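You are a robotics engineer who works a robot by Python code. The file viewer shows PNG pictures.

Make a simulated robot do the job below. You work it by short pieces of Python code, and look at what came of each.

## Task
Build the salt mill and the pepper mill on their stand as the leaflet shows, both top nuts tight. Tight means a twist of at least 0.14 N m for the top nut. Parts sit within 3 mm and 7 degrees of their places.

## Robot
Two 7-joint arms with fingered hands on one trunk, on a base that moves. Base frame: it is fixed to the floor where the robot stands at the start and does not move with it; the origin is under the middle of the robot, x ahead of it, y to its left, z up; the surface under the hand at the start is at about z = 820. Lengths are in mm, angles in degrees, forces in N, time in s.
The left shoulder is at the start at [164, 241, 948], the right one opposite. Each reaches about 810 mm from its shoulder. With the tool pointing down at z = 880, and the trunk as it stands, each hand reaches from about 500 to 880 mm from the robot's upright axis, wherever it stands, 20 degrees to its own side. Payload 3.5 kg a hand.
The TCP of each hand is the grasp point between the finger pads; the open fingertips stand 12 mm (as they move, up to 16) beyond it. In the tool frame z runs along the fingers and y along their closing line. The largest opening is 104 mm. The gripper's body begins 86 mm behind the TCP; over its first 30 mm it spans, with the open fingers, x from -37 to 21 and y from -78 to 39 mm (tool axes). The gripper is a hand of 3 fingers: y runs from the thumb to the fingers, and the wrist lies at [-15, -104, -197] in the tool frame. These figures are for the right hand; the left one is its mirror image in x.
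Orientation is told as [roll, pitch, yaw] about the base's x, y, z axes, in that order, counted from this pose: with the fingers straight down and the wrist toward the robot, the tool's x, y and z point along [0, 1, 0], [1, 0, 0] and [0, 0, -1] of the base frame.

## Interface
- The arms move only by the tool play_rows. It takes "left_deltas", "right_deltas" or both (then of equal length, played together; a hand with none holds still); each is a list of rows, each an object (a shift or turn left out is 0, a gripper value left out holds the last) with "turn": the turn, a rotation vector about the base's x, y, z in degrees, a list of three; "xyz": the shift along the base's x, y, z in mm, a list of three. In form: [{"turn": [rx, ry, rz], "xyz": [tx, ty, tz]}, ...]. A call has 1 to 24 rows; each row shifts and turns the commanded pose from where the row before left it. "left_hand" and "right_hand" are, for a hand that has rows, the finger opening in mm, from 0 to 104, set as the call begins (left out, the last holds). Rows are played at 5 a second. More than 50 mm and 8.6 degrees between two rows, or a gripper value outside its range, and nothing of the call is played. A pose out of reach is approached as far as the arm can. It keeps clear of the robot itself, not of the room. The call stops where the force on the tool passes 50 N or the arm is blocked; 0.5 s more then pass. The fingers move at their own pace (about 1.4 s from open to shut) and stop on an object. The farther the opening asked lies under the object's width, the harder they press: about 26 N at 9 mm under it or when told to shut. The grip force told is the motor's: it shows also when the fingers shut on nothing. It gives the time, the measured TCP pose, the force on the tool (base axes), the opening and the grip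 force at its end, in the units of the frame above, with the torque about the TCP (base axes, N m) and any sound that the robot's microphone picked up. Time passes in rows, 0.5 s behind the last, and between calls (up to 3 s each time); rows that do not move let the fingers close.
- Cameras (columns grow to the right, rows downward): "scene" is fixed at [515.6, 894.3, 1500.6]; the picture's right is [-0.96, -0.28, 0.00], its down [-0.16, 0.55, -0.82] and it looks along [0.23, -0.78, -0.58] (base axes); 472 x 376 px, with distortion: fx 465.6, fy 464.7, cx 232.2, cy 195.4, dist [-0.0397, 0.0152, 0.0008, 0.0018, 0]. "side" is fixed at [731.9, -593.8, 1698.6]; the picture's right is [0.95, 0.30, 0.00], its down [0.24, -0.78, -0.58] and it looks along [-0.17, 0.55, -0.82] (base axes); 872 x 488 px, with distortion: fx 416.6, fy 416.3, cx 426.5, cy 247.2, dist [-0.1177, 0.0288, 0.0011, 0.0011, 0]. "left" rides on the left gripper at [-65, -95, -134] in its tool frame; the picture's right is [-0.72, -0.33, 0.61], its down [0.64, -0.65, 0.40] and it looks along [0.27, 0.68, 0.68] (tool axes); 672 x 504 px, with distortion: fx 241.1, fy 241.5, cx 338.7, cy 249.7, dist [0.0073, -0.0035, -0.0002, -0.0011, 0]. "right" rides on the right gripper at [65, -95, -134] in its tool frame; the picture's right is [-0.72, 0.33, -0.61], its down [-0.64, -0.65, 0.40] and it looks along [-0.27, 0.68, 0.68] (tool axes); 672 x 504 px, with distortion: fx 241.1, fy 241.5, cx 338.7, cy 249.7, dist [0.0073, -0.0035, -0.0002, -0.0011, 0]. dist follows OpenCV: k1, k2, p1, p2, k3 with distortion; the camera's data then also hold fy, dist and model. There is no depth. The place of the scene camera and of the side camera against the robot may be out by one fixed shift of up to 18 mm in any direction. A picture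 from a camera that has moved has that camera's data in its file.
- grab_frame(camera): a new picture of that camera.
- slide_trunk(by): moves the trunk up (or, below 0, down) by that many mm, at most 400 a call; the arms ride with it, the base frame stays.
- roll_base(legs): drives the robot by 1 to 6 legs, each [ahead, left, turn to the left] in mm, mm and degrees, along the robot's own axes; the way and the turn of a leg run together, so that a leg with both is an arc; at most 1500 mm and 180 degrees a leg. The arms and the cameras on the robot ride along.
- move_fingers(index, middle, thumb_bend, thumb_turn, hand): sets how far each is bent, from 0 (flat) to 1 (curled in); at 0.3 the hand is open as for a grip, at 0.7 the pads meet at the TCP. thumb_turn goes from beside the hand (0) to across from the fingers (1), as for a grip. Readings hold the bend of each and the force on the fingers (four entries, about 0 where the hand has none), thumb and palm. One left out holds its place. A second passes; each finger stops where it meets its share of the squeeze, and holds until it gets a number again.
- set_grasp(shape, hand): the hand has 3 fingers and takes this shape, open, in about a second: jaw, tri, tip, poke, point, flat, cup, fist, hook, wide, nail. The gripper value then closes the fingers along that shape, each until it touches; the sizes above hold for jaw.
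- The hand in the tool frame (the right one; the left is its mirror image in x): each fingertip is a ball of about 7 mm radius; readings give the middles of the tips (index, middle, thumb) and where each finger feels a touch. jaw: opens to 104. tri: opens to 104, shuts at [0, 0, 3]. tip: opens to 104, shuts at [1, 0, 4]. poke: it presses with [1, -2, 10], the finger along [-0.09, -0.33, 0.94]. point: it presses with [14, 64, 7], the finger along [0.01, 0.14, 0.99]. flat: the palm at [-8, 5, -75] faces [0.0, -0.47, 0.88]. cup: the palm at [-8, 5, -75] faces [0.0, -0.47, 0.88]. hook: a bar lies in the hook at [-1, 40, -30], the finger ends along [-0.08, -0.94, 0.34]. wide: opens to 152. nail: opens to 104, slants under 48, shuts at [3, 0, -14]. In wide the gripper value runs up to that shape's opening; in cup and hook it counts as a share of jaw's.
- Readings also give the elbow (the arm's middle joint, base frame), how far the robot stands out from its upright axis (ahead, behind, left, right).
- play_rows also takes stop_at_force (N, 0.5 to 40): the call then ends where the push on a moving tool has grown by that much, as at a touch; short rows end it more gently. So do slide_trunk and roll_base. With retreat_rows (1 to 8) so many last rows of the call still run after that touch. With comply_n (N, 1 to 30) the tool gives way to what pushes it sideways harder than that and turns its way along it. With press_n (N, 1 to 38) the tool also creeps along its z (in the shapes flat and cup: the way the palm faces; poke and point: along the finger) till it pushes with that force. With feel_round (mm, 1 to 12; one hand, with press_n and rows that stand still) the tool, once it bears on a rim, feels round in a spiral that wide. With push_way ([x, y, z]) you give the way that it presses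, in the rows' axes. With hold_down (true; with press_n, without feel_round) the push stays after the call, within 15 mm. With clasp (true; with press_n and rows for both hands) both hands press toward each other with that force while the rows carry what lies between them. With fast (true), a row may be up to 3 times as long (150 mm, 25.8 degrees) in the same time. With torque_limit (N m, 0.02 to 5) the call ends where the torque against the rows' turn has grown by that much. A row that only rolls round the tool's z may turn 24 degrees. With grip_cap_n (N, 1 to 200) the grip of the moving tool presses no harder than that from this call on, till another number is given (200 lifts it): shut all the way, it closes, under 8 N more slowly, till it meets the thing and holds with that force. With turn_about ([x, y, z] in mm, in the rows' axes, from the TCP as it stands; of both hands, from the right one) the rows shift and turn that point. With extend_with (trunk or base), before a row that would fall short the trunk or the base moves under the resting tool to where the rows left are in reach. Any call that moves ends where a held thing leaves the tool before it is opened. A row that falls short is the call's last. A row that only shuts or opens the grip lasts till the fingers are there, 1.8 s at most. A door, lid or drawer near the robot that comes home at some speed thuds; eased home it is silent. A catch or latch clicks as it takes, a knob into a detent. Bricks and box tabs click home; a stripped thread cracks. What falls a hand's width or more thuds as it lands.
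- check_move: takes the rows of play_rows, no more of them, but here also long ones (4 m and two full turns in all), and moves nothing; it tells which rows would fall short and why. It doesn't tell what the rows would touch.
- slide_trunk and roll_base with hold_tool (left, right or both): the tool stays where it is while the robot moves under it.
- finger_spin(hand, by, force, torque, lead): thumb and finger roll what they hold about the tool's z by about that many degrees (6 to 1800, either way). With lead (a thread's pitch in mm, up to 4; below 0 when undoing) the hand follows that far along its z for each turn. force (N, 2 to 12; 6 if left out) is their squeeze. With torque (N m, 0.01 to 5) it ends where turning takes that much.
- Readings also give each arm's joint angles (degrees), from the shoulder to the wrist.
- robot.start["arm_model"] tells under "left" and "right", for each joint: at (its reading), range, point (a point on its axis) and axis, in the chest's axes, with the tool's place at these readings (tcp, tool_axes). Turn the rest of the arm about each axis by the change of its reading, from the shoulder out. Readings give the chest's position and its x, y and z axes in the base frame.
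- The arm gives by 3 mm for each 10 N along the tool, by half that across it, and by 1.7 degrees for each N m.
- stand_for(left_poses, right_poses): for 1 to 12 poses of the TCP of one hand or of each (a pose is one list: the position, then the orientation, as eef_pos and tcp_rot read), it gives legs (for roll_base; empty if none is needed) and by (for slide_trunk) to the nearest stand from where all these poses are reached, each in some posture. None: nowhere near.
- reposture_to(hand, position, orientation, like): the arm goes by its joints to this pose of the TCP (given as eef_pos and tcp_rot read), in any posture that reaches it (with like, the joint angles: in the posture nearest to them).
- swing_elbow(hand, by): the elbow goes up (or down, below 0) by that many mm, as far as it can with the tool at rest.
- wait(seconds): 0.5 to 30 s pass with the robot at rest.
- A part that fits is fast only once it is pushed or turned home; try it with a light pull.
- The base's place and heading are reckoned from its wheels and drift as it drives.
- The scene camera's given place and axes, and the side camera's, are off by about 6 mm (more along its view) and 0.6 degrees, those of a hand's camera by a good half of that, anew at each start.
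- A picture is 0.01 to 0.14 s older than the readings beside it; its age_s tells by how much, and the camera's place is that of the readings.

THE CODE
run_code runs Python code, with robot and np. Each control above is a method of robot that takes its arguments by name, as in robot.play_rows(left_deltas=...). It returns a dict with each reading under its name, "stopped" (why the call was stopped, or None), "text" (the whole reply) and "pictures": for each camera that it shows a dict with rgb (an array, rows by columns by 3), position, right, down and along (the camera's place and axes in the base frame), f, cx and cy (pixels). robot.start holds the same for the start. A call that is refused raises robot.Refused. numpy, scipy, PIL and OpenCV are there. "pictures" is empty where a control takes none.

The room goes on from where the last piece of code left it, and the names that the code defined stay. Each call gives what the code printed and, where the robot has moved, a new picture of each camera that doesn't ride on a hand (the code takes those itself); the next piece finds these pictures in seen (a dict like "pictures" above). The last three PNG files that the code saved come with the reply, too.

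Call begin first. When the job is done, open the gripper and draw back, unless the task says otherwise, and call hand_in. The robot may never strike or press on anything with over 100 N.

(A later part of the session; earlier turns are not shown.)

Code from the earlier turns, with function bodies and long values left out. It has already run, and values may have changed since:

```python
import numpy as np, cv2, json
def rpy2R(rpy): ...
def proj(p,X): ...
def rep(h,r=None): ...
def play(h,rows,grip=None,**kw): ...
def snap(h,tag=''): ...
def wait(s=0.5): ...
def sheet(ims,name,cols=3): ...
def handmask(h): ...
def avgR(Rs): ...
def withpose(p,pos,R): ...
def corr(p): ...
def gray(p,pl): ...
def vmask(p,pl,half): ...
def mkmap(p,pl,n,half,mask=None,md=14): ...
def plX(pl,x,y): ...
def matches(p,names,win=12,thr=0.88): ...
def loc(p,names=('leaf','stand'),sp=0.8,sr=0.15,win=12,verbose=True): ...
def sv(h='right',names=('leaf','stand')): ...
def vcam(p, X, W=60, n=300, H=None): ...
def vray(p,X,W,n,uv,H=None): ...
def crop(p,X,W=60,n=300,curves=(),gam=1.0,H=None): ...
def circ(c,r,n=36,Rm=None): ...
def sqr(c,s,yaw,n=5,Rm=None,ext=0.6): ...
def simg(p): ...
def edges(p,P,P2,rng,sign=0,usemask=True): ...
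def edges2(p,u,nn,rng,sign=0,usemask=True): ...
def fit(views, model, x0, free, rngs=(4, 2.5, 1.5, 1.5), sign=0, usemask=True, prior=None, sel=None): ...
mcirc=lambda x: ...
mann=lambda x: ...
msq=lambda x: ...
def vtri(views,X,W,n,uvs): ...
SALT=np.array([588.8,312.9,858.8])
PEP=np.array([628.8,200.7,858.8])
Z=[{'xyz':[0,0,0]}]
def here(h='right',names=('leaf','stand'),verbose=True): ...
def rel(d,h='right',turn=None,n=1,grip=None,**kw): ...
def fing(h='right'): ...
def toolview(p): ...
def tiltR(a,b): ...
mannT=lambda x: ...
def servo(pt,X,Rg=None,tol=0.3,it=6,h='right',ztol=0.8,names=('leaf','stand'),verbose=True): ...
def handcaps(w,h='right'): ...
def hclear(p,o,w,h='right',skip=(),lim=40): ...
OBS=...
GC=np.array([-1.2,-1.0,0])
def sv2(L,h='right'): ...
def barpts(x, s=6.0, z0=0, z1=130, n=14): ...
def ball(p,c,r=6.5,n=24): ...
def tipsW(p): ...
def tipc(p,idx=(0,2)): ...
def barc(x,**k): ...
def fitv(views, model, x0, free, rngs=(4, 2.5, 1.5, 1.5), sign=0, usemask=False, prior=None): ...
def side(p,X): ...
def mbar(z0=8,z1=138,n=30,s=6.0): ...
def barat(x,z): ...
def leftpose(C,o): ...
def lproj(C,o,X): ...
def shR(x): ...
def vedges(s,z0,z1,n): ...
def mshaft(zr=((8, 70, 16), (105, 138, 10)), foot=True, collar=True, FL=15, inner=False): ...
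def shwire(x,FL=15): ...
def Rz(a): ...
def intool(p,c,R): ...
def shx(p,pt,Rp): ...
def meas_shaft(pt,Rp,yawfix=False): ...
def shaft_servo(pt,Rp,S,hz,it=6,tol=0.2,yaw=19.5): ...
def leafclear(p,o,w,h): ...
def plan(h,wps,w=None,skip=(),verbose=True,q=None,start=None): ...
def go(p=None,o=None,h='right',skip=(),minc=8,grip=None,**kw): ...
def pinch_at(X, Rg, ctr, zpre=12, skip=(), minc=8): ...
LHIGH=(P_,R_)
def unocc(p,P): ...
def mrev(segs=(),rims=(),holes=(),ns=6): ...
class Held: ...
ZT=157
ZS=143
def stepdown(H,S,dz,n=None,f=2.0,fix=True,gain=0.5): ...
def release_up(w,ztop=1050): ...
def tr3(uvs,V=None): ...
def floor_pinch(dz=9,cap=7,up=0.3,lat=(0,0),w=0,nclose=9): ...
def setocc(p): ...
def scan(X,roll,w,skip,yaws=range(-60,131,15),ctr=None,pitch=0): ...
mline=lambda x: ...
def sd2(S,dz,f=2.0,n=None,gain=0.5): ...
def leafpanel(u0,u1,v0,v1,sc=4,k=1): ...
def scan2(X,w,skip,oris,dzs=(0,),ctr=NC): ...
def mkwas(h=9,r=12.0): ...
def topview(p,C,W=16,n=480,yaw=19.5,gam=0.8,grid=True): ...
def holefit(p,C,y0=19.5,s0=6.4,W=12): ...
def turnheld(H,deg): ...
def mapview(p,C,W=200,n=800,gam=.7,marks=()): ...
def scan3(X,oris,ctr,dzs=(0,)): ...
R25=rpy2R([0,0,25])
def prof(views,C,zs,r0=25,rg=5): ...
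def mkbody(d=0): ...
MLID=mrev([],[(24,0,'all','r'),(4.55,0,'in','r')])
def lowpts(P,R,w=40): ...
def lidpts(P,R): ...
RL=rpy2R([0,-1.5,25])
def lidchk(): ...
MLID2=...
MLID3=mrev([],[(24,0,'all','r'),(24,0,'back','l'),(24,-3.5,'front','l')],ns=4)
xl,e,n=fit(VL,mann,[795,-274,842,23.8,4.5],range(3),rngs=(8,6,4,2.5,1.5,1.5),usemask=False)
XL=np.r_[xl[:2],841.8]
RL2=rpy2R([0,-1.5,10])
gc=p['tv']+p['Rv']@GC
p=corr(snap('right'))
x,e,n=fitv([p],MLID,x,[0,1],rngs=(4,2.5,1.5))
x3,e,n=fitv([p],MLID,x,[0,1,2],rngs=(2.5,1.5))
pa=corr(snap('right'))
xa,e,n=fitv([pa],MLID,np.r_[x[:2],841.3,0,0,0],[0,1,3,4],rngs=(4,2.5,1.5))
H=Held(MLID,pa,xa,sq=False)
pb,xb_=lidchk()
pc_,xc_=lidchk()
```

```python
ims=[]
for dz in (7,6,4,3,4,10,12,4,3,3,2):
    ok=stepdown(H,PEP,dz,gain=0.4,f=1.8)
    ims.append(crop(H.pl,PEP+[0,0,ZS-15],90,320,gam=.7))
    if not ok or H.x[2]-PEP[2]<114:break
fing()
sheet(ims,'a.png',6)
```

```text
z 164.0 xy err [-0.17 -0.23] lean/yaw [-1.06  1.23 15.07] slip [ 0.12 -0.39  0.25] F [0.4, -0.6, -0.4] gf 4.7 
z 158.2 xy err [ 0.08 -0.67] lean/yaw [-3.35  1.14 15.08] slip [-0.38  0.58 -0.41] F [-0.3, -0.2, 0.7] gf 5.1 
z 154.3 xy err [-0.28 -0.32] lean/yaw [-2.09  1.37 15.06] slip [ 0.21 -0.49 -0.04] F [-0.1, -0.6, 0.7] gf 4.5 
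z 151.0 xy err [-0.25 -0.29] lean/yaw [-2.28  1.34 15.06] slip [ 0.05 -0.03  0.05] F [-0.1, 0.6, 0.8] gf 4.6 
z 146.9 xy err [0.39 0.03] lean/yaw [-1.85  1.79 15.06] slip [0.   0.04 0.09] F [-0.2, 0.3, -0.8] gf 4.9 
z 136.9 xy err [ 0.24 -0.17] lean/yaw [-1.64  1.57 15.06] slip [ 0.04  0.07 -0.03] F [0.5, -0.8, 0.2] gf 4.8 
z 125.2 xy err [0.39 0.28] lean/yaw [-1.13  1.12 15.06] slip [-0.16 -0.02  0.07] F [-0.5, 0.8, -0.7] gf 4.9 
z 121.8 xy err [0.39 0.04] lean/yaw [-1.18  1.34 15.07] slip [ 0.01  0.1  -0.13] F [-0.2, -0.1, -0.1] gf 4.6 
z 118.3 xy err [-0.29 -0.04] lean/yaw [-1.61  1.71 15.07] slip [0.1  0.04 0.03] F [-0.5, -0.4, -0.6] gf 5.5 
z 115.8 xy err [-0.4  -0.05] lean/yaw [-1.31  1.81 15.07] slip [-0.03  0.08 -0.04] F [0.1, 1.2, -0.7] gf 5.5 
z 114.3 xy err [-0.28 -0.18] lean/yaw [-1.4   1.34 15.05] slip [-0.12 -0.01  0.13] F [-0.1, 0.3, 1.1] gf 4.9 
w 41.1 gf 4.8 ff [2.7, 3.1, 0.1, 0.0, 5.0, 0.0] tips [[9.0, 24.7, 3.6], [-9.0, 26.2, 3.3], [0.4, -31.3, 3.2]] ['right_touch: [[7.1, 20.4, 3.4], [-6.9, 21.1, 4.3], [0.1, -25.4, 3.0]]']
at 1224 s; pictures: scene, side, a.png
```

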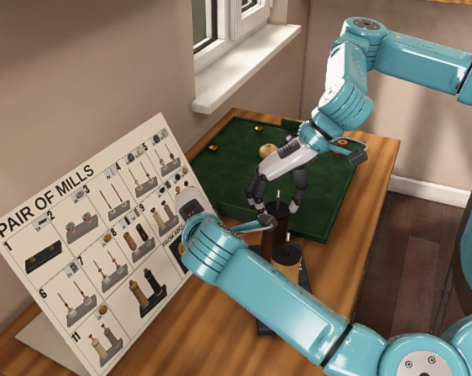

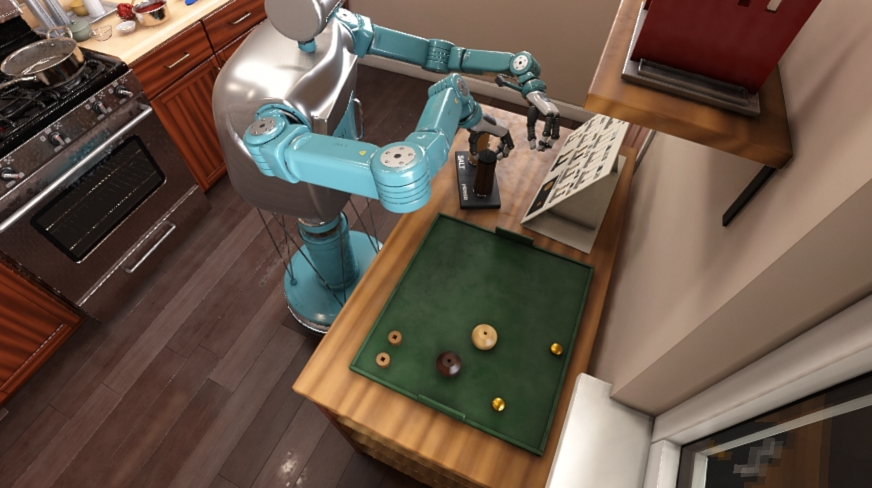

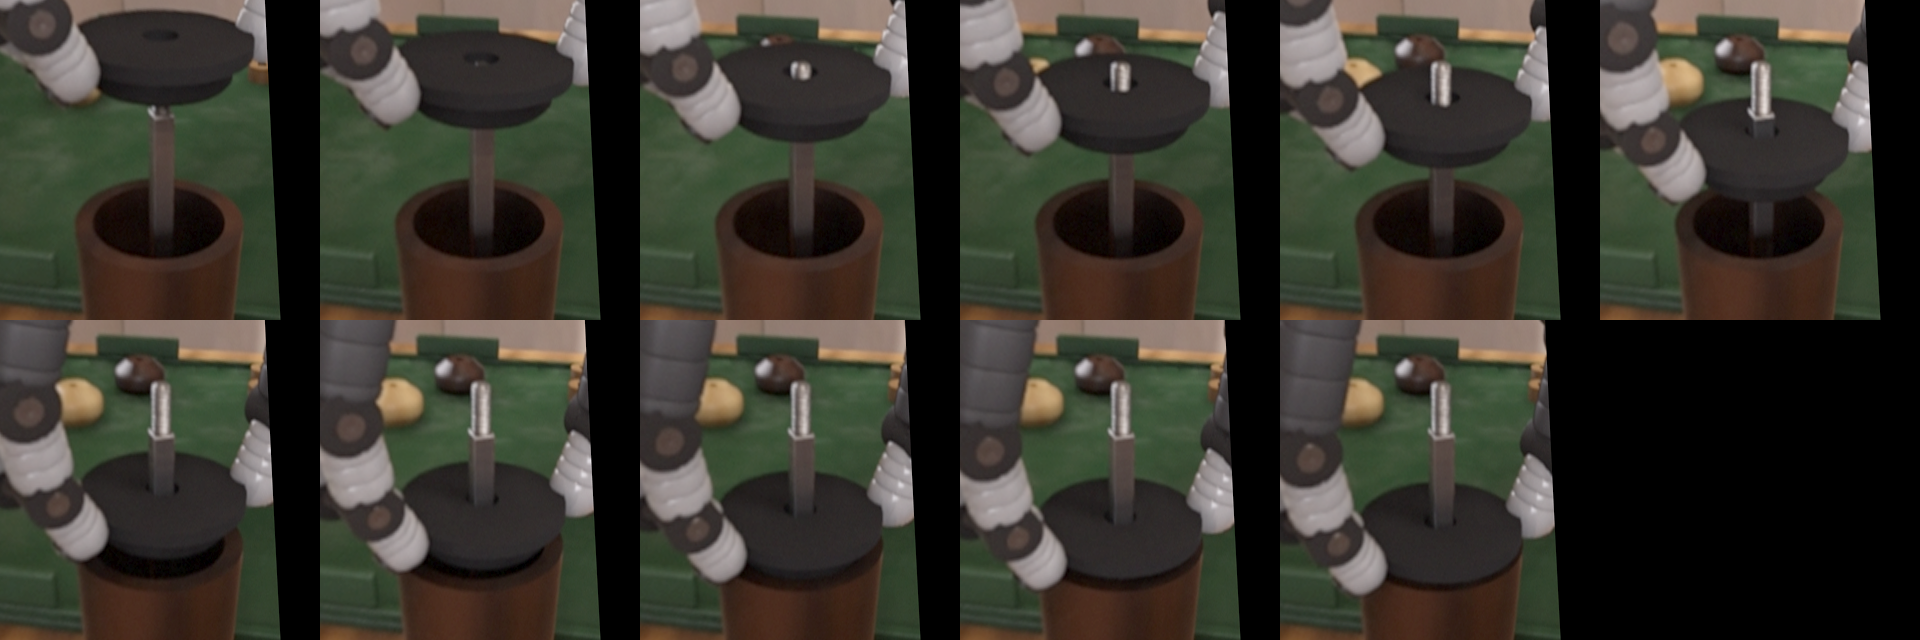

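```python
play('right',Z*6,64,grip_cap_n=200);fing()
rel([0,0,75],n=6);rep('right')
p=here(verbose=False);q=loc(snap('left'),verbose=False);setocc(p)
x,e,n=fitv([p,q],MLID3,np.r_[PEP+[0,0,111.5],0,0,0],range(5),rngs=(4,2.5,1.5));print(x-np.r_[PEP,0,0,0],e,n)
sheet([crop(q,PEP+[0,0,115],80,480,gam=.6),crop(q,PEP+[0,0,115],80,480,[MLID3(x,q,x)[0]],gam=.6),crop(p,PEP+[0,0,115],80,480,gam=.6)],'b.png',4)
OBS['pepb']=(PEP[0],PEP[1],972,27)
go([660,60,1050],R25,grip=70)
VK=[]
for P_,o in (([720,-200,960],R25),([715,-240,915],R25),([700,-270,900],[0,-30,35]),([670,-320,920],[0,0,10]),([640,-330,900],[0,-25,15])):
    go(P_,o);sv2(VK)
sheet([crop(p,X_,80,380,gam=.7) for X_ in ([734,-216,848],[677,-296,848]) for p in VK],'a.png',5)
```

```text
w 63.4 gf 0.1 ff [0.0, 0.1, 0.0, 0.0, 0.0, 0.1] tips [[8.6, 38.2, 4.4], [-9.8, 37.5, 3.4], [0.5, -40.6, 2.2]] []
t=1227.9 right pos=[630.1, 203.0, 1046.7] rot=[-0.1, -1.3, 25.1] F=[-0.4, 0.0, -0.6] T=[0.0, -0.02, 0.0] w=63.4 gf=0.2 stop=None
[  0.47   0.05 111.37   1.5    1.58   0.  ] 0.16 48
go right [658.8, 58.8, 1050.8] [0.0, -0.3, 25.1] F=[-0.3, 0.2, -0.4] clr=36 elbow=[482.1, -261.0, 1201.3] w=70.4
go right [720.6, -198.3, 961.0] [-0.4, 0.2, 25.1] F=[0.3, 0.2, 0.0] clr=85 elbow=[374.3, -358.5, 1142.0] w=70.4
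go right [716.9, -241.4, 913.6] [0.4, -0.2, 24.9] F=[-0.1, 0.3, -0.1] clr=38 elbow=[353.9, -366.8, 1132.0] w=70.4
 plan [ 700. -270.  900.] err 0 q [ 124.   97. -132.   90.  164.  -28.  -88.] {'knobD': (1, 4)}
Traceback (most recent call last):
  File "code211", line 10, in <module>
    go(P_,o);sv2(VK)
    ~~^^^^^^
  File "code66", line 25, in go
    plan(h,[(p,o)],None,skip);raise RuntimeError(f'guard: clearance {c} ik {e}')
                              ^^^^^^^^^^^^^^^^^^^^^^^^^^^^^^^^^^^^^^^^^^^^^^^^^^
RuntimeError: guard: clearance 1 ik 0
at 1234 s; pictures: scene, side, b.png
```

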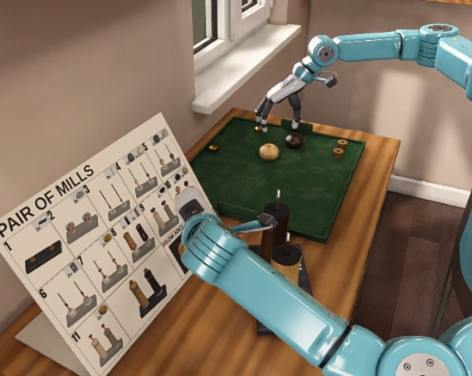

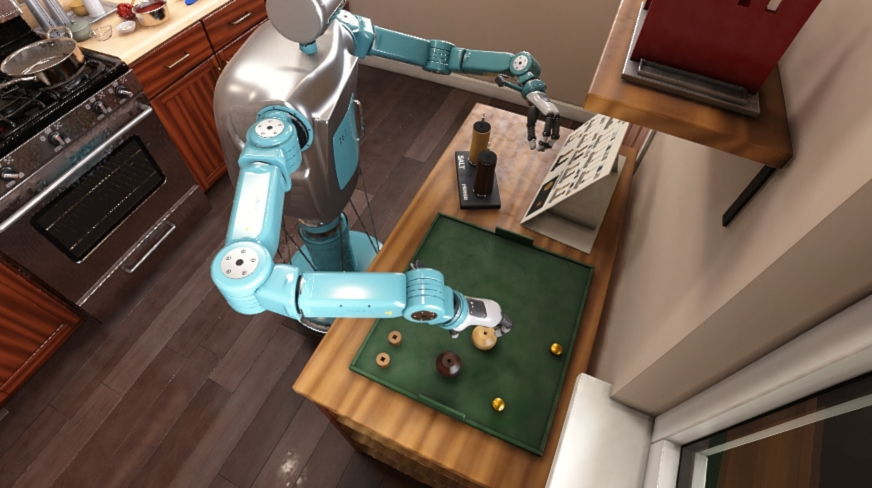

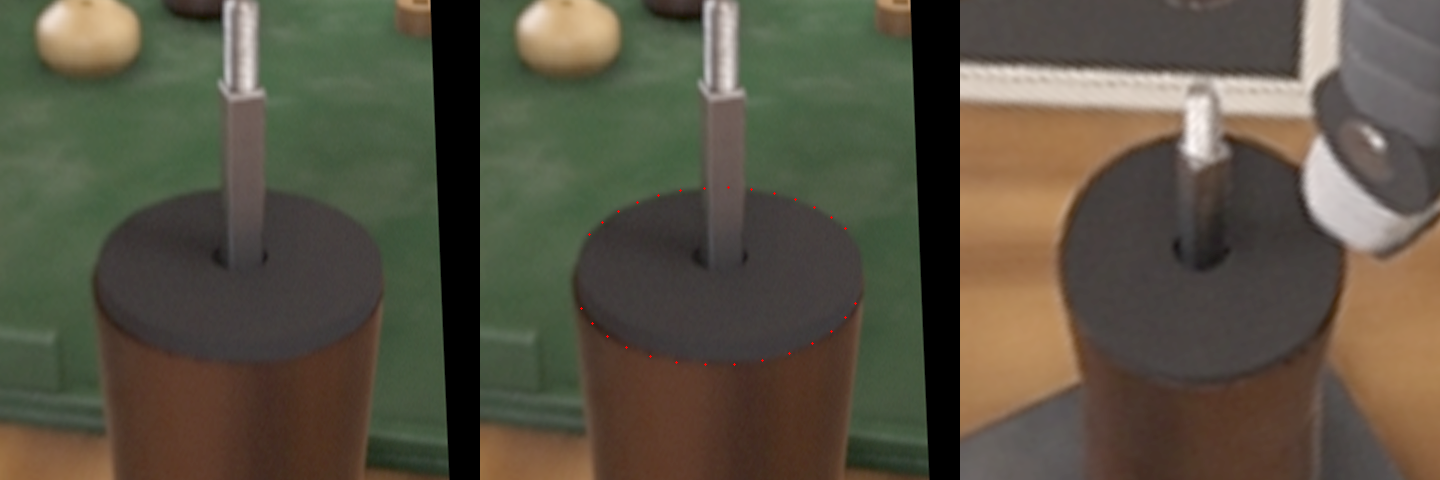

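```python
for P_,o in (([700,-215,905],[0,0,0]),([690,-190,905],[0,-15,-20]),([690,-165,885],[0,-35,-45])):
    try: go(P_,o);sv2(VK)
    except RuntimeError as e_:print(e_)
sheet([crop(p,X_,80,380,gam=.7) for X_ in ([734,-216,848],[677,-296,848]) for p in VK],'a.png',len(VK))
print([np.round(p['position']) for p in VK])
```

```text
go right [699.5, -215.6, 907.0] [-0.2, -0.3, -0.1] F=[-0.8, -0.6, -0.2] clr=30 elbow=[353.4, -372.1, 1128.9] w=70.4
go right [691.8, -190.2, 904.0] [0.4, -14.8, -20.3] F=[0.6, -0.3, 0.2] clr=33 elbow=[365.5, -364.4, 1115.5] w=70.4
go right [688.8, -165.8, 885.6] [-0.7, -35.1, -44.5] F=[-0.1, -1.1, -0.9] clr=35 elbow=[460.7, -287.0, 1075.2] w=70.4
[array([ 603., -181., 1098.]), array([ 597., -224., 1051.]), array([ 598., -150., 1044.]), array([ 590.,  -84., 1012.]), array([622.,  -4., 940.])]
at 1239 s; pictures: scene, side, a.png
```

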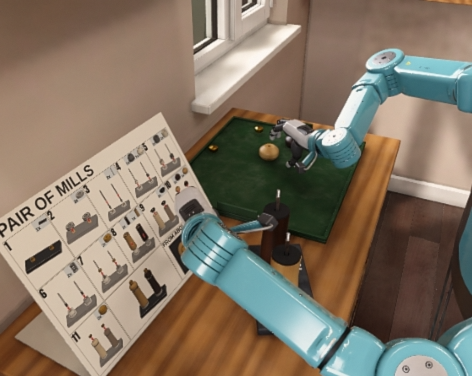

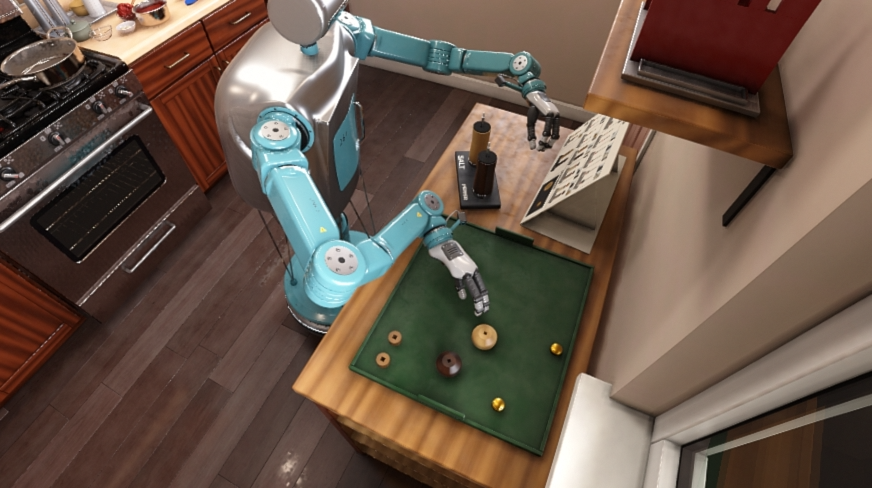

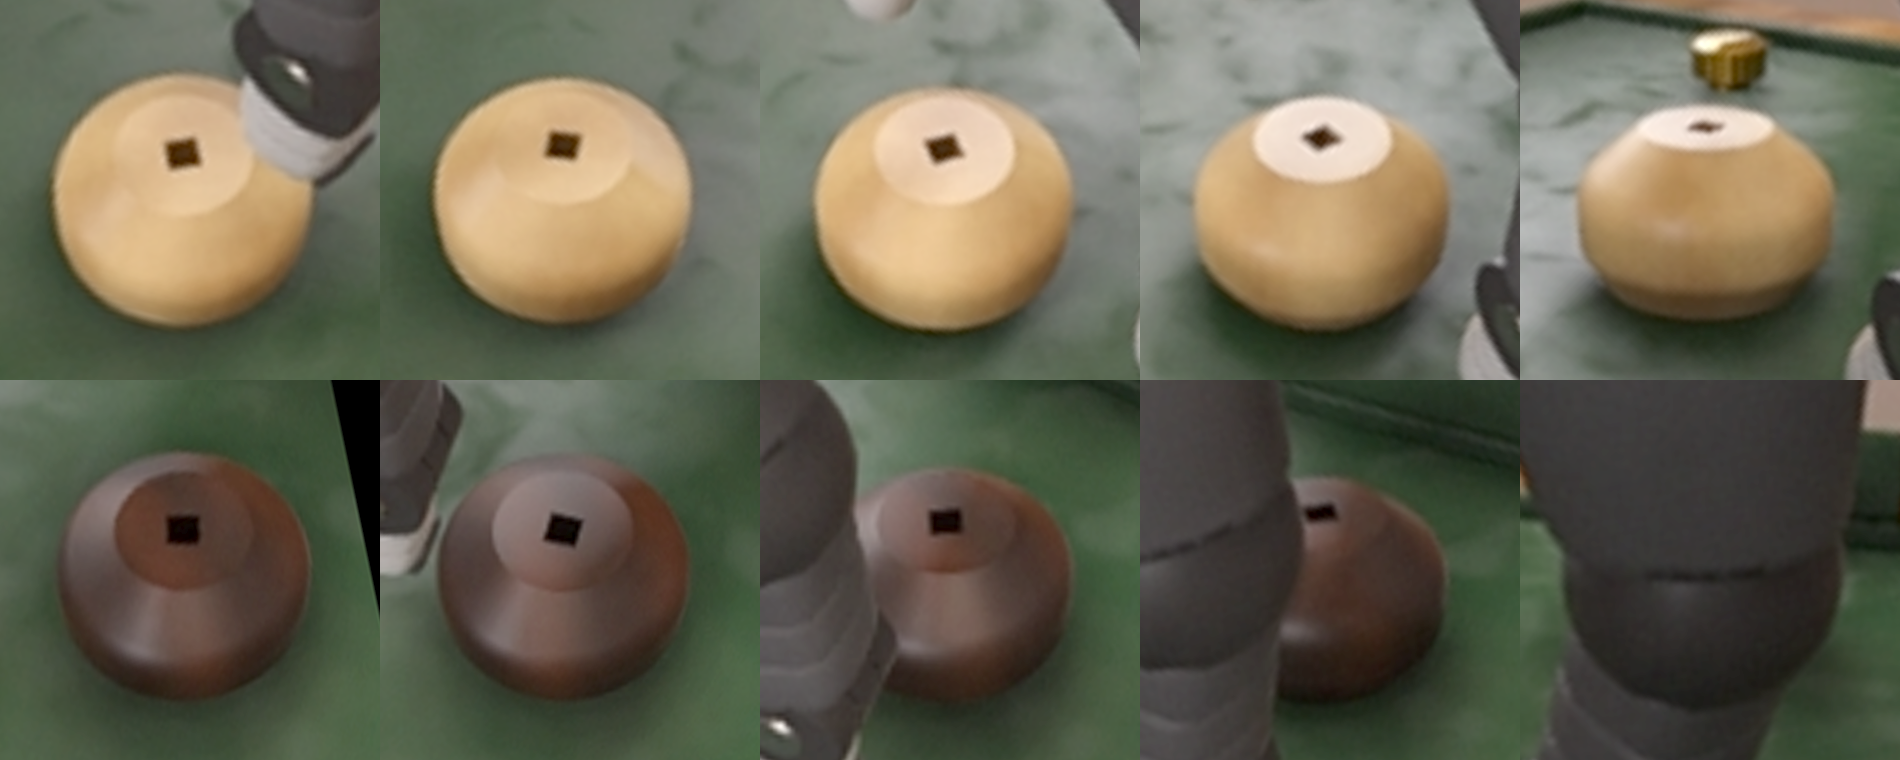

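```python
KL,e_=vtri(VK,[734,-216,848],80,380,[(183,153),(183,146),(184,148),(182,138),(185,127)]);print(KL,e_)
KD,e_=vtri(VK[:4],[677,-296,848],80,380,[(183,149),(183,149),(185,141),(181,133)]);print(KD,e_)
for p in VK[:4]:print(holefit(p,KL,0),holefit(p,KD,0))
def mkknob(h=33.5,rt=13.8,rm=26.5,z1=11,z2=21,rb=21,hs='lr',hole=False):
    return mrev([(rb,0,rm,z1,hs),(rm,z1,rm,z2,hs),(rm,z2,rt,h,hs)],[(rt,h,'all','lr'),(rb,0,'front','l')],ns=5)
B_=KL-[0,0,33.5];p=VK[4]
cv=[circ(B_+[0,0,z],r) for z,r in ((0,21),(11,26.5),(21,26.5),(33.5,13.8))]
sheet([crop(p,KL-[0,0,16],70,700,c,gam=.7) for c in ([],cv)],'a.png',2)
```

```text
[ 734.73 -214.71  862.21] [0.35847726987594236, 0.2647299353601166, 0.40222846364765125, 0.21756286982412282, 0.21954249154858155]
[ 679.17 -296.69  861.53] [0.2668938864903474, 0.47145523020255253, 0.5663203565583127, 0.18200428635507074]
[ 735.08 -214.67   -4.45    6.45    0.83    5.11] [ 679.32 -296.83   33.18    6.6     0.68    1.83]
[ 735.13 -214.47   -6.67    6.35    0.84    5.03] [ 679.47 -296.25   33.06    6.6     0.56    3.83]
[ 734.24 -214.64   -6.91    6.24    0.86    6.16] [ 678.65 -296.82   32.89    6.58    0.81    3.45]
[ 734.87 -214.29   -6.62    6.18    1.16    7.19] [ 679.39 -296.53   35.91    5.98    1.08   10.7 ]
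at 1239 s; pictures: a.png
```

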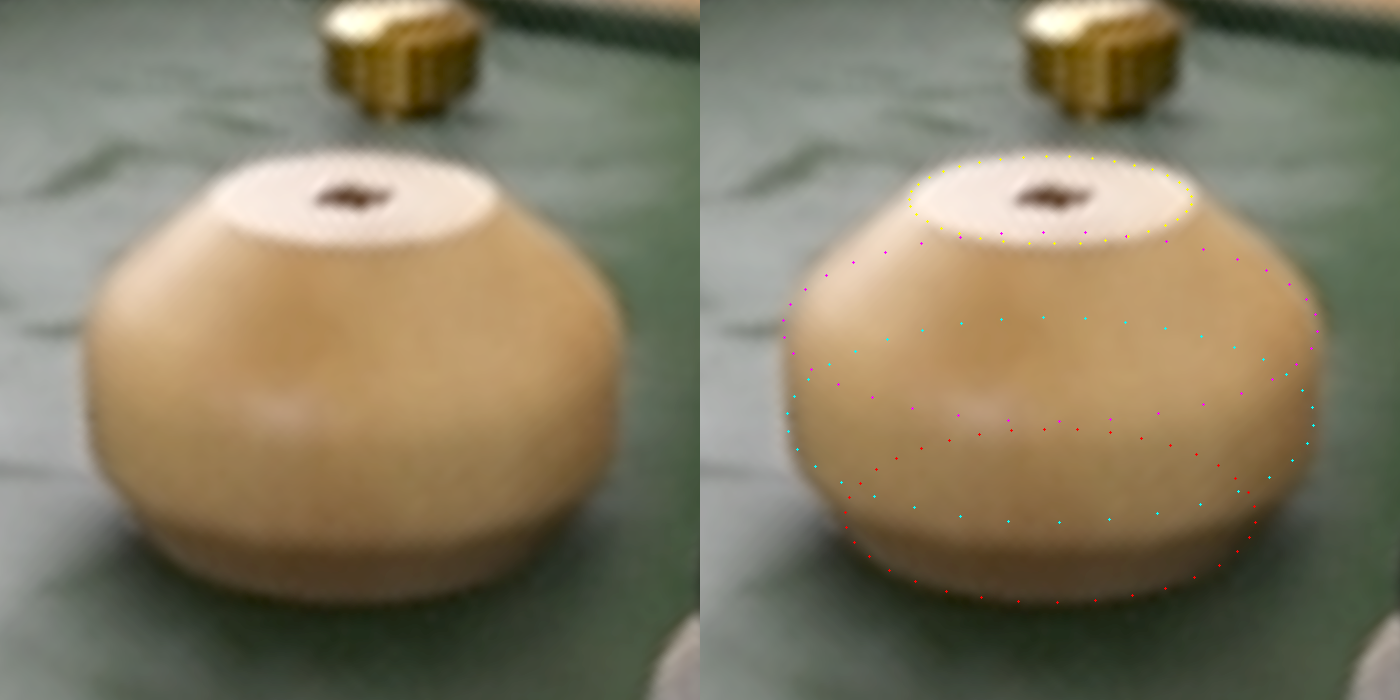

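```python
go(*LHIGH,h='left')
def mkknob(d=0,h=33.5):
    return mrev([(21+d,0,26.3+d,8,'l'),(26.4+d,8.5,26.7+d,20.5,'lr'),(26.4+d,21.5,14.2+d,h,'l')],[(14.1,h,'all','r'),(14.1,h,'back','l'),(21+d,0,'front','l'),(26.5+d,9,'front','r'),(26.5+d,21,'back','r')],ns=5)
MKN=mkknob()
OBS['knobL']=(KL[0],KL[1],862,27);OBS['knobD']=(KD[0],KD[1],862,27)
RK=rpy2R([0,-1,-1])
go([700,-190,915],[0,-10,-15],grip=72)
go(KL+[0,0,30]-RK@GC,RK,skip=('knobL',))
go(KL+[0,0,-8]-RK@GC,RK,skip=('knobL',),step=8,stop_at_force=3)
wait(0.5);p=corr(snap('right'));setocc(p)
x,e,n=fitv([p],MKN,np.r_[KL-[0,0,33.5],0,0,0],[0,1],rngs=(4,2.5,1.5));gc=p['tv']+p['Rv']@GC;hf=holefit(p,KL,0);print(x,e,n,'grasp centre',gc,hf);fing()
r=rel(np.r_[(hf[:2]-gc[:2])*.8,846.3-gc[2]],n=4,stop_at_force=2.5);rep('right')
play('right',Z*10,0,grip_cap_n=5);fing();play('right',Z*4,0,grip_cap_n=12);fing();rep('right')
wait(0.5);pa=corr(snap('right'));setocc(pa);hf=holefit(pa,KL,0);print(hf)
xa=np.r_[hf[:2],KL[2]-33.5,0,0,hf[2]];H=Held(MKN,pa,xa,sq=False)
rel([0,0,15],n=5);fing();wait(0.5);pb=corr(snap('right'));setocc(pb);xb_=shx(pb,H.pt,H.Rp);print(xb_,holefit(pb,xb_[:3]+[0,0,33.5],0))
sheet([crop(q_,x_[:3]+[0,0,20],110,600,[MKN(x_,q_,x_)[0]],gam=.8) for q_,x_ in ((p,x),(pa,xa),(pb,xb_))],'a.png',3)
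```

```text
go left [701.7, 362.2, 970.5] [-30.0, -25.2, -27.8] F=[0.2, 0.2, 0.5] clr=58 elbow=[343.4, 593.9, 1007.7] w=10.3
go right [700.0, -190.2, 916.4] [0.2, -10.4, -15.1] F=[0.1, -1.2, 0.6] clr=36 elbow=[362.4, -363.4, 1128.3] w=72.3
go right [735.6, -213.7, 892.0] [0.3, -0.7, -1.2] F=[-0.4, 0.1, -0.3] clr=53 elbow=[383.1, -353.5, 1123.1] w=72.3
go right [735.2, -215.1, 853.9] [-0.2, -0.9, -0.7] F=[-0.6, -0.6, 0.5] clr=44 elbow=[385.3, -350.8, 1117.3] w=72.3
[ 734.6  -215.88  828.71    0.      0.      0.  ] 0.27 54 grasp centre [ 734.54 -216.31  854.36] [ 734.53 -215.79   -5.63    6.37    0.66    6.48]
w 72.3 gf 0.0 ff [0.0, 0.0, 0.0, 0.1, 0.0, 0.0] tips [[8.2, 42.7, 4.2], [-9.1, 43.0, 4.1], [0.9, -43.9, 3.0]] []
t=1246.4 right pos=[734.9, -213.8, 845.9] rot=[-0.1, -1.0, -0.8] F=[-0.9, -0.1, -1.0] T=[-0.01, -0.04, 0.02] w=72.3 gf=0.1 stop=None
w 47.6 gf 4.9 ff [2.3, 2.5, 0.1, 0.0, 5.0, 0.1] tips [[8.4, 28.8, 3.4], [-8.3, 30.2, 4.3], [-0.7, -33.4, 2.8]] ['right_touch: [[6.7, 24.3, 4.2], [-6.7, 25.6, 3.9], [-0.2, -27.4, 3.1]]']
w 45.2 gf 12.3 ff [5.4, 6.3, 0.0, 0.0, 11.5, 0.0] tips [[9.4, 27.4, 3.6], [-9.3, 28.9, 3.0], [-0.1, -32.8, 2.7]] ['right_touch: [[7.3, 23.8, 4.9], [-8.2, 24.3, 3.7], [0.0, -27.2, 3.0]]']
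t=1250.3 right pos=[734.9, -213.7, 846.0] rot=[-0.2, -1.0, -0.7] F=[-0.6, 0.6, 0.2] T=[0.02, 0.0, 0.0] w=45.2 gf=12.3 stop=None
[ 733.33 -214.84   -6.04    6.36    0.67    5.06]
w 45.2 gf 12.2 ff [5.5, 6.2, 0.0, 0.1, 11.6, 0.0] tips [[9.4, 27.4, 3.6], [-9.3, 28.9, 3.0], [-0.1, -32.8, 2.7]] ['right_touch: [[7.2, 24.2, 4.4], [-7.8, 25.7, 3.7], [1.1, -27.7, 2.9]]']
[ 734.18 -214.65  843.66   -0.01   -0.15   -6.13] [ 734.1  -214.81   -6.55    6.25    0.66    5.73]
at 1253 s; pictures: scene, side, a.png
```

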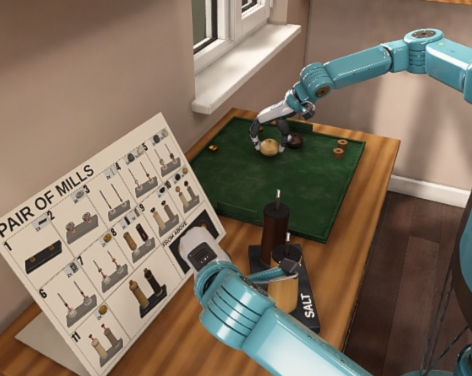

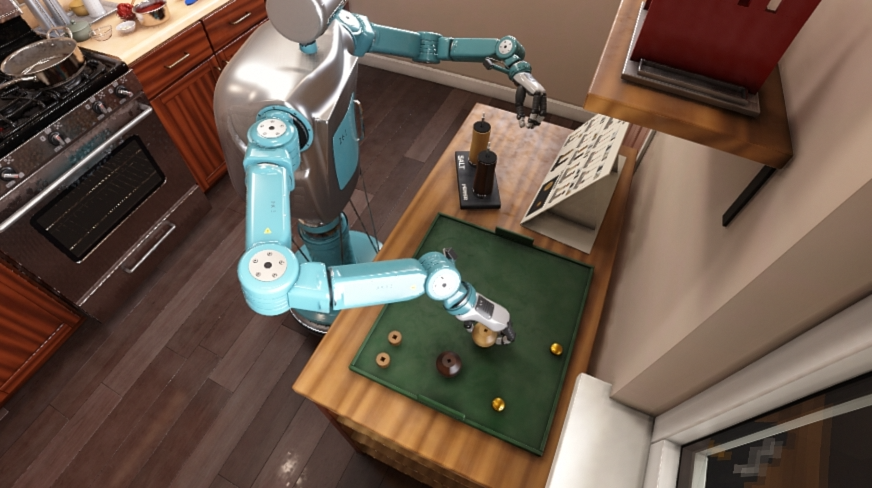

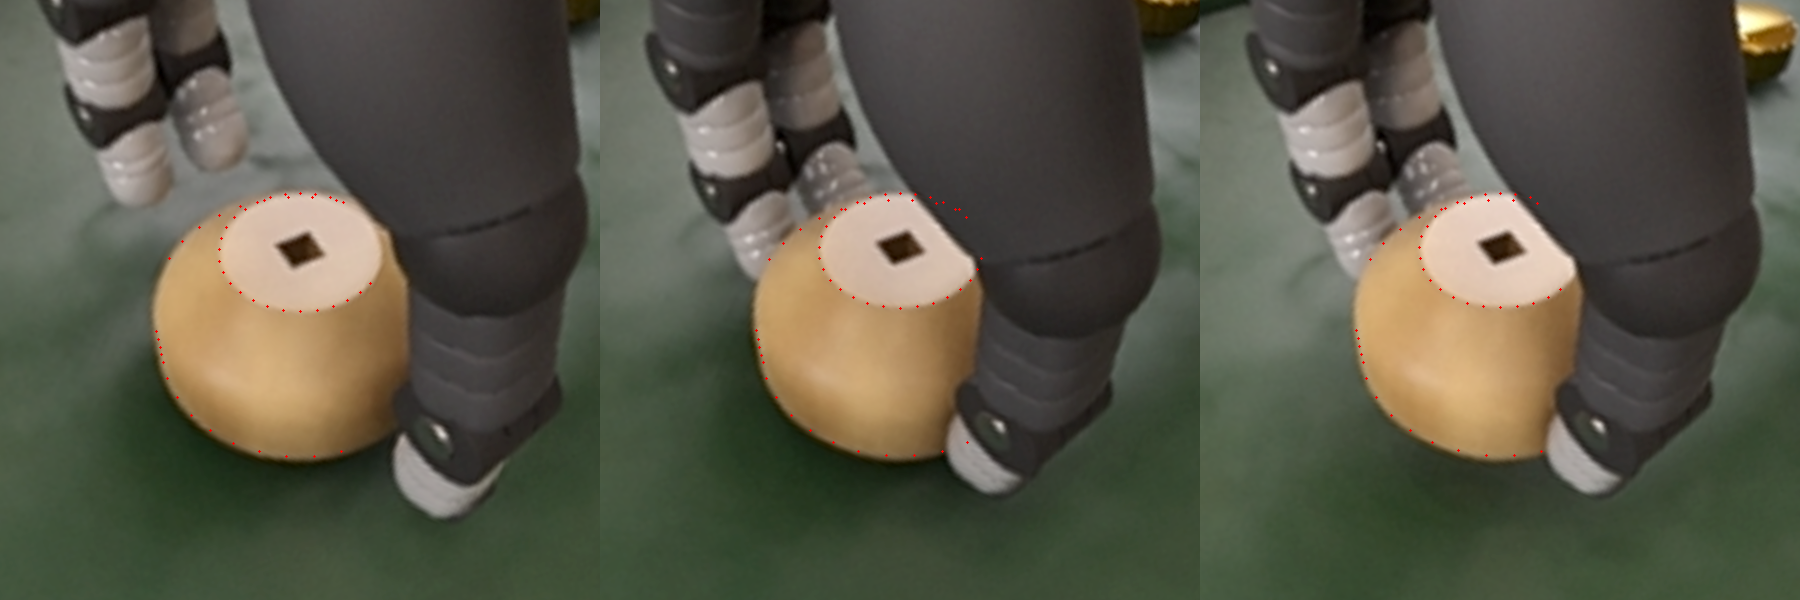

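```python
OBS.pop('knobL',None)
RK2=Rz(19.5+6.2)@RK
LHIGH2=(LHIGH[0]+np.array([-14,2,4]),LHIGH[1]);go(*LHIGH2,h='left')
go([730,-190,910],RK,step=20)
go([660,20,1075],RK2,step=25);fing()
go([598,240,1072],RK2,step=25)
go(SALT+[0,0,ZT+12]-RK2@H.pt,RK2,minc=0,step=20);fing()
H.meas(rngs=(6,4,2.5,1.5));print(H.x-np.r_[SALT,0,0,0],H.e,H.n);H.show(W=90,dz=12,gam=.8)
print(holefit(H.p,H.x[:3]+shR(H.x)@[0,0,33.5]))
```

```text
go left [687.9, 362.7, 973.5] [-29.9, -25.1, -27.9] F=[0.3, -0.4, -0.5] clr=65 elbow=[330.2, 601.2, 1010.9] w=10.3
go right [726.8, -192.4, 910.2] [-0.2, -0.9, -1.3] F=[0.2, 0.1, -0.7] clr=59 elbow=[383.6, -352.9, 1128.6] w=45.2
go right [661.4, 20.6, 1074.8] [0.1, -1.1, 24.8] F=[-0.3, -0.2, -0.9] clr=98 elbow=[464.5, -284.8, 1189.5] w=45.1
w 45.1 gf 12.1 ff [5.5, 6.0, 0.1, 0.0, 11.2, 0.0] tips [[9.4, 27.4, 3.6], [-9.3, 28.9, 3.0], [-0.1, -32.8, 2.7]] ['right_touch: [[7.1, 24.6, 4.6], [-8.4, 25.2, 4.2], [1.3, -27.1, 2.9]]']
go right [599.0, 241.2, 1071.7] [0.1, -1.1, 24.7] F=[-0.1, -1.1, -0.8] clr=42 elbow=[528.6, -93.5, 1233.4] w=45.1
go right [588.7, 314.8, 1045.1] [0.0, -1.2, 24.8] F=[-0.3, -0.3, 0.0] clr=23 elbow=[526.3, -19.9, 1219.9] w=45.1
w 45.1 gf 12.2 ff [5.4, 5.9, 0.1, 0.0, 11.1, 0.0] tips [[9.4, 27.4, 3.6], [-9.3, 28.9, 3.0], [-0.1, -32.8, 2.7]] ['right_touch: [[6.2, 24.6, 3.8], [-8.7, 25.0, 3.2], [1.0, -28.5, 2.6]]']
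[  0.08  -0.93 169.38   1.21  -3.6   19.47] 0.27 85
[589.23 310.96  18.33   6.29   0.79   8.95]
at 1261 s; pictures: scene, side, a.png
```

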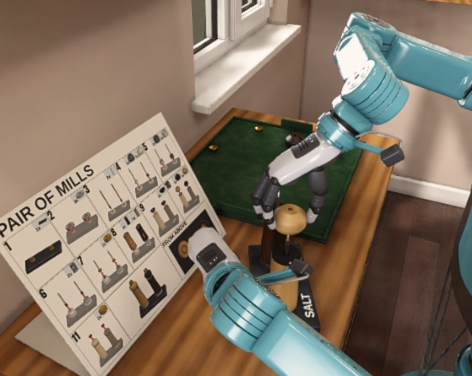

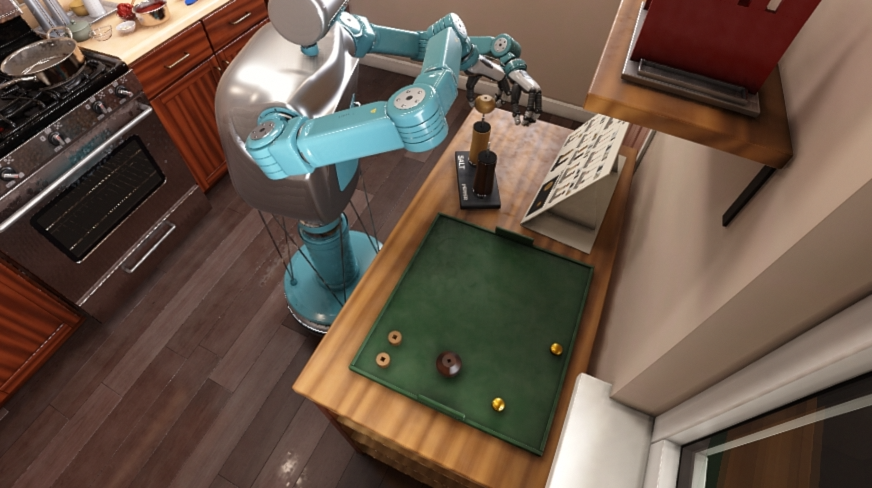

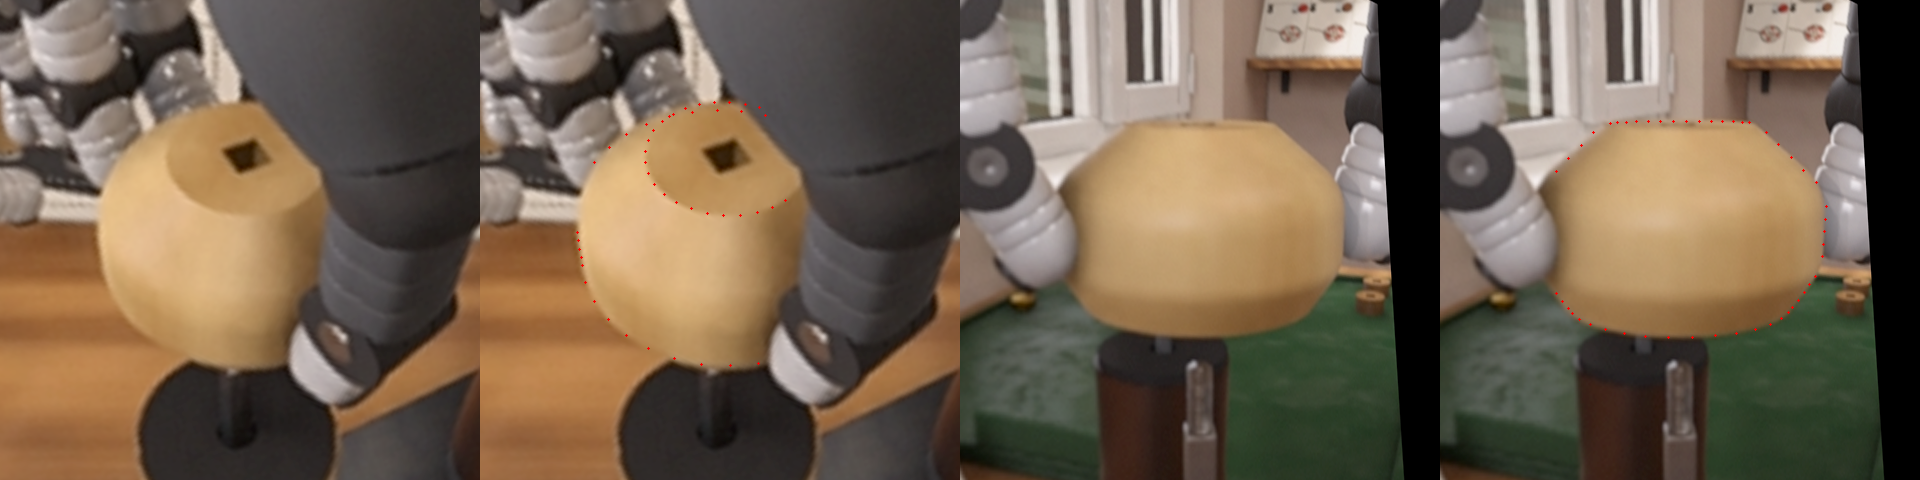

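```python
def handcrop(p,x0=270,y0=215,w=130,s=4): return cv2.resize(p['rgb'][y0:y0+w,x0:x0+w],None,fx=s,fy=s,interpolation=cv2.INTER_CUBIC)
uv=proj(H.p,(H.x[:3]+[0,0,18])[None])[0];x0,y0=int(uv[0]-50),int(uv[1]-50)
A_=[handcrop(q_,x0,y0,100,5) for q_ in (pa,pb,H.p)]
for a in A_:a[::25,:,:]=a[::25,:,:]//2+100;a[:,::25,:]=a[:,::25,:]//2+100
sheet(A_,'a.png',3)
H0=Held(MKN,pa,xa,sq=False);print(shx(H.p,H0.pt,H0.Rp)-np.r_[SALT,0,0,0])
x,e,n=fitv([H.p,H.pl],MKN,shx(H.p,H0.pt,H0.Rp),[0,1,2],rngs=(4,2.5,1.5));print(x-np.r_[SALT,0,0,0],e,n,holefit(H.p,x[:3]+shR(x)@[0,0,33.5])-np.r_[SALT[:2],0,0,0,0])
```

```text
[  0.48  -1.83 169.35  -0.38  -0.63  19.47]
[  0.4   -1.52 169.47  -0.38  -0.63  19.47] 0.58 85 [ 0.32 -1.92 18.37  6.28  0.79  8.96]
at 1261 s; pictures: a.png
```

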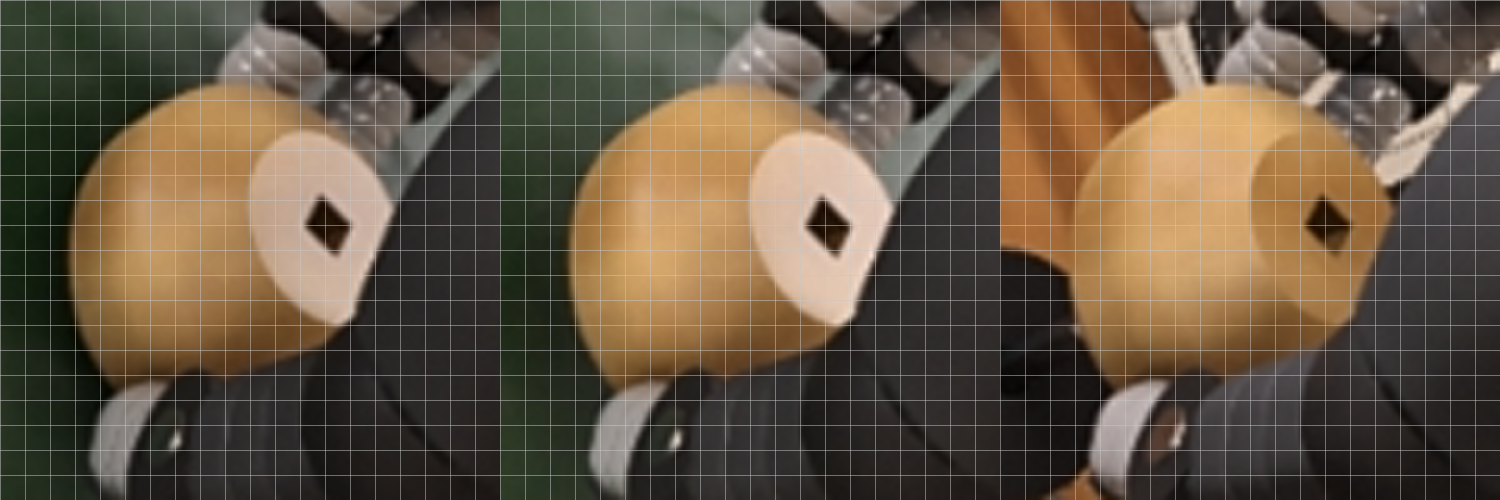

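```python
def kc(x): 
    R=shR(x);return [x[:3]+(circ([0,0,z],r))@R.T for z,r in ((33.5,14.1),(0,21))]
sheet([crop(H.pl,H.x[:3]+[0,0,17],60,640,c,gam=1.3) for c in ([],kc(H.x),kc(x))],'a.png',3)
```

```text
at 1261 s; pictures: a.png
```

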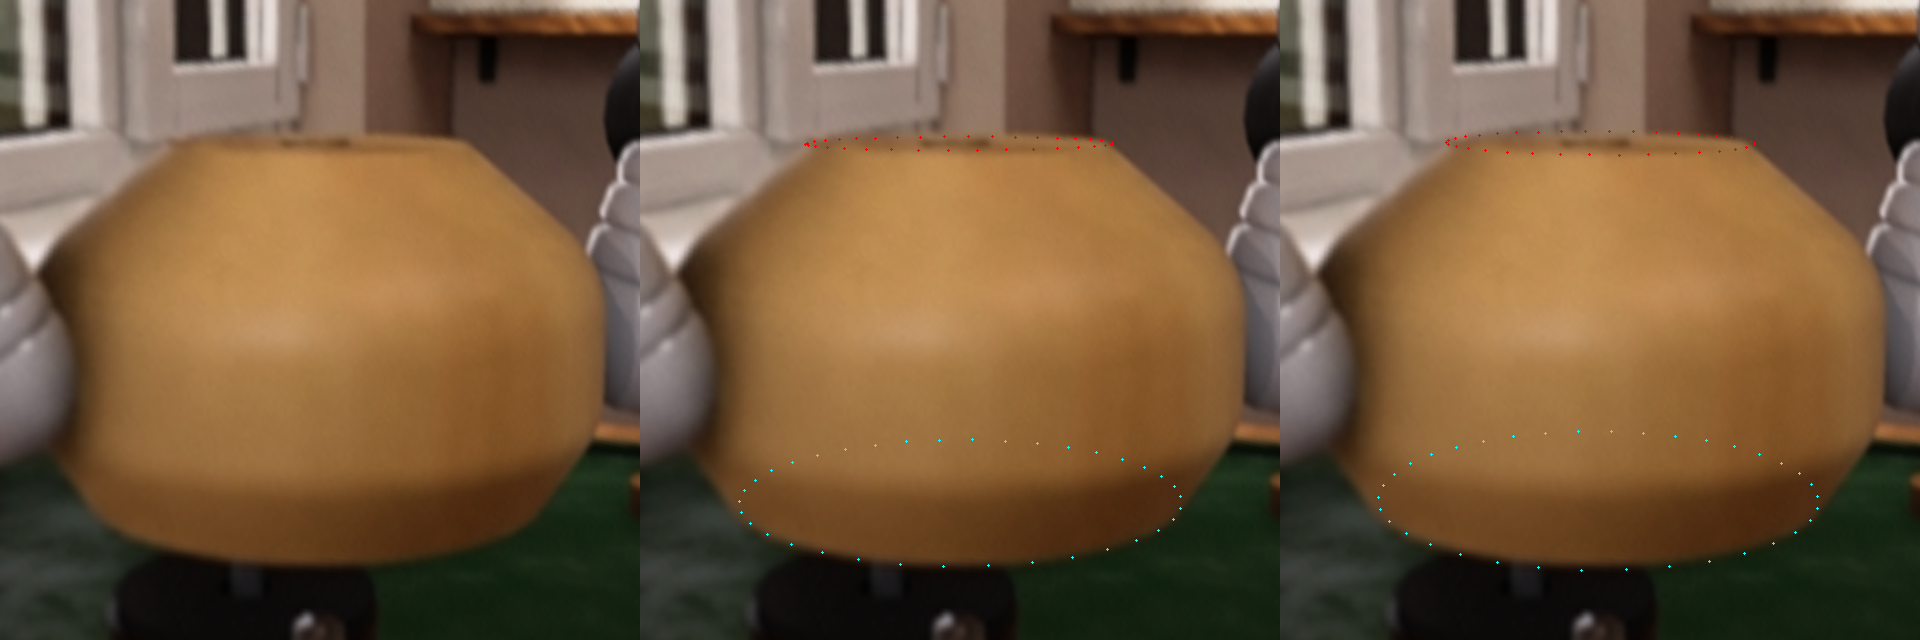

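```python
H.servo(SALT+[0,0,ZT+2.5],it=4,tol=0.35,atol=0.8)
hf=holefit(H.p,H.x[:3]+shR(H.x)@[0,0,33.5]);print(hf-np.r_[SALT[:2],0,0,0,0])
sheet([topview(H.p,H.x[:3]+shR(H.x)@[0,0,33.5]),crop(H.pl,H.x[:3]+[0,0,10],70,480,kc(H.x))],'a.png',3)
```

```text
0 [ 588.9   312.11 1028.33    0.83   -3.6    19.46] 0.24 83 err [ -0.1    0.79 -10.03] rot [-2.06 -0.48 -0.  ]
  1 [ 588.3   313.36 1017.89    0.67    0.6    19.48] 0.26 82 err [ 0.5  -0.46  0.41] rot [ 0.35 -0.39  0.  ]
  2 [ 588.63  312.24 1017.79    1.14    0.63   19.5 ] 0.32 81 err [0.17 0.66 0.51] rot [ 0.36 -0.65 -0.  ]
  3 [ 588.67  313.62 1017.68   -0.28    0.06   19.5 ] 0.23 83 err [ 0.13 -0.72  0.62] rot [ 0.03  0.16 -0.  ]
  4 [ 589.12  312.37 1017.46   -0.75    0.26   19.44] 0.22 82 err [-0.32  0.53  0.84] rot [ 0.15  0.43 -0.  ]
[-0.09 -0.15 19.71  6.25  0.82 10.23]
at 1266 s; pictures: scene, side, a.png
```

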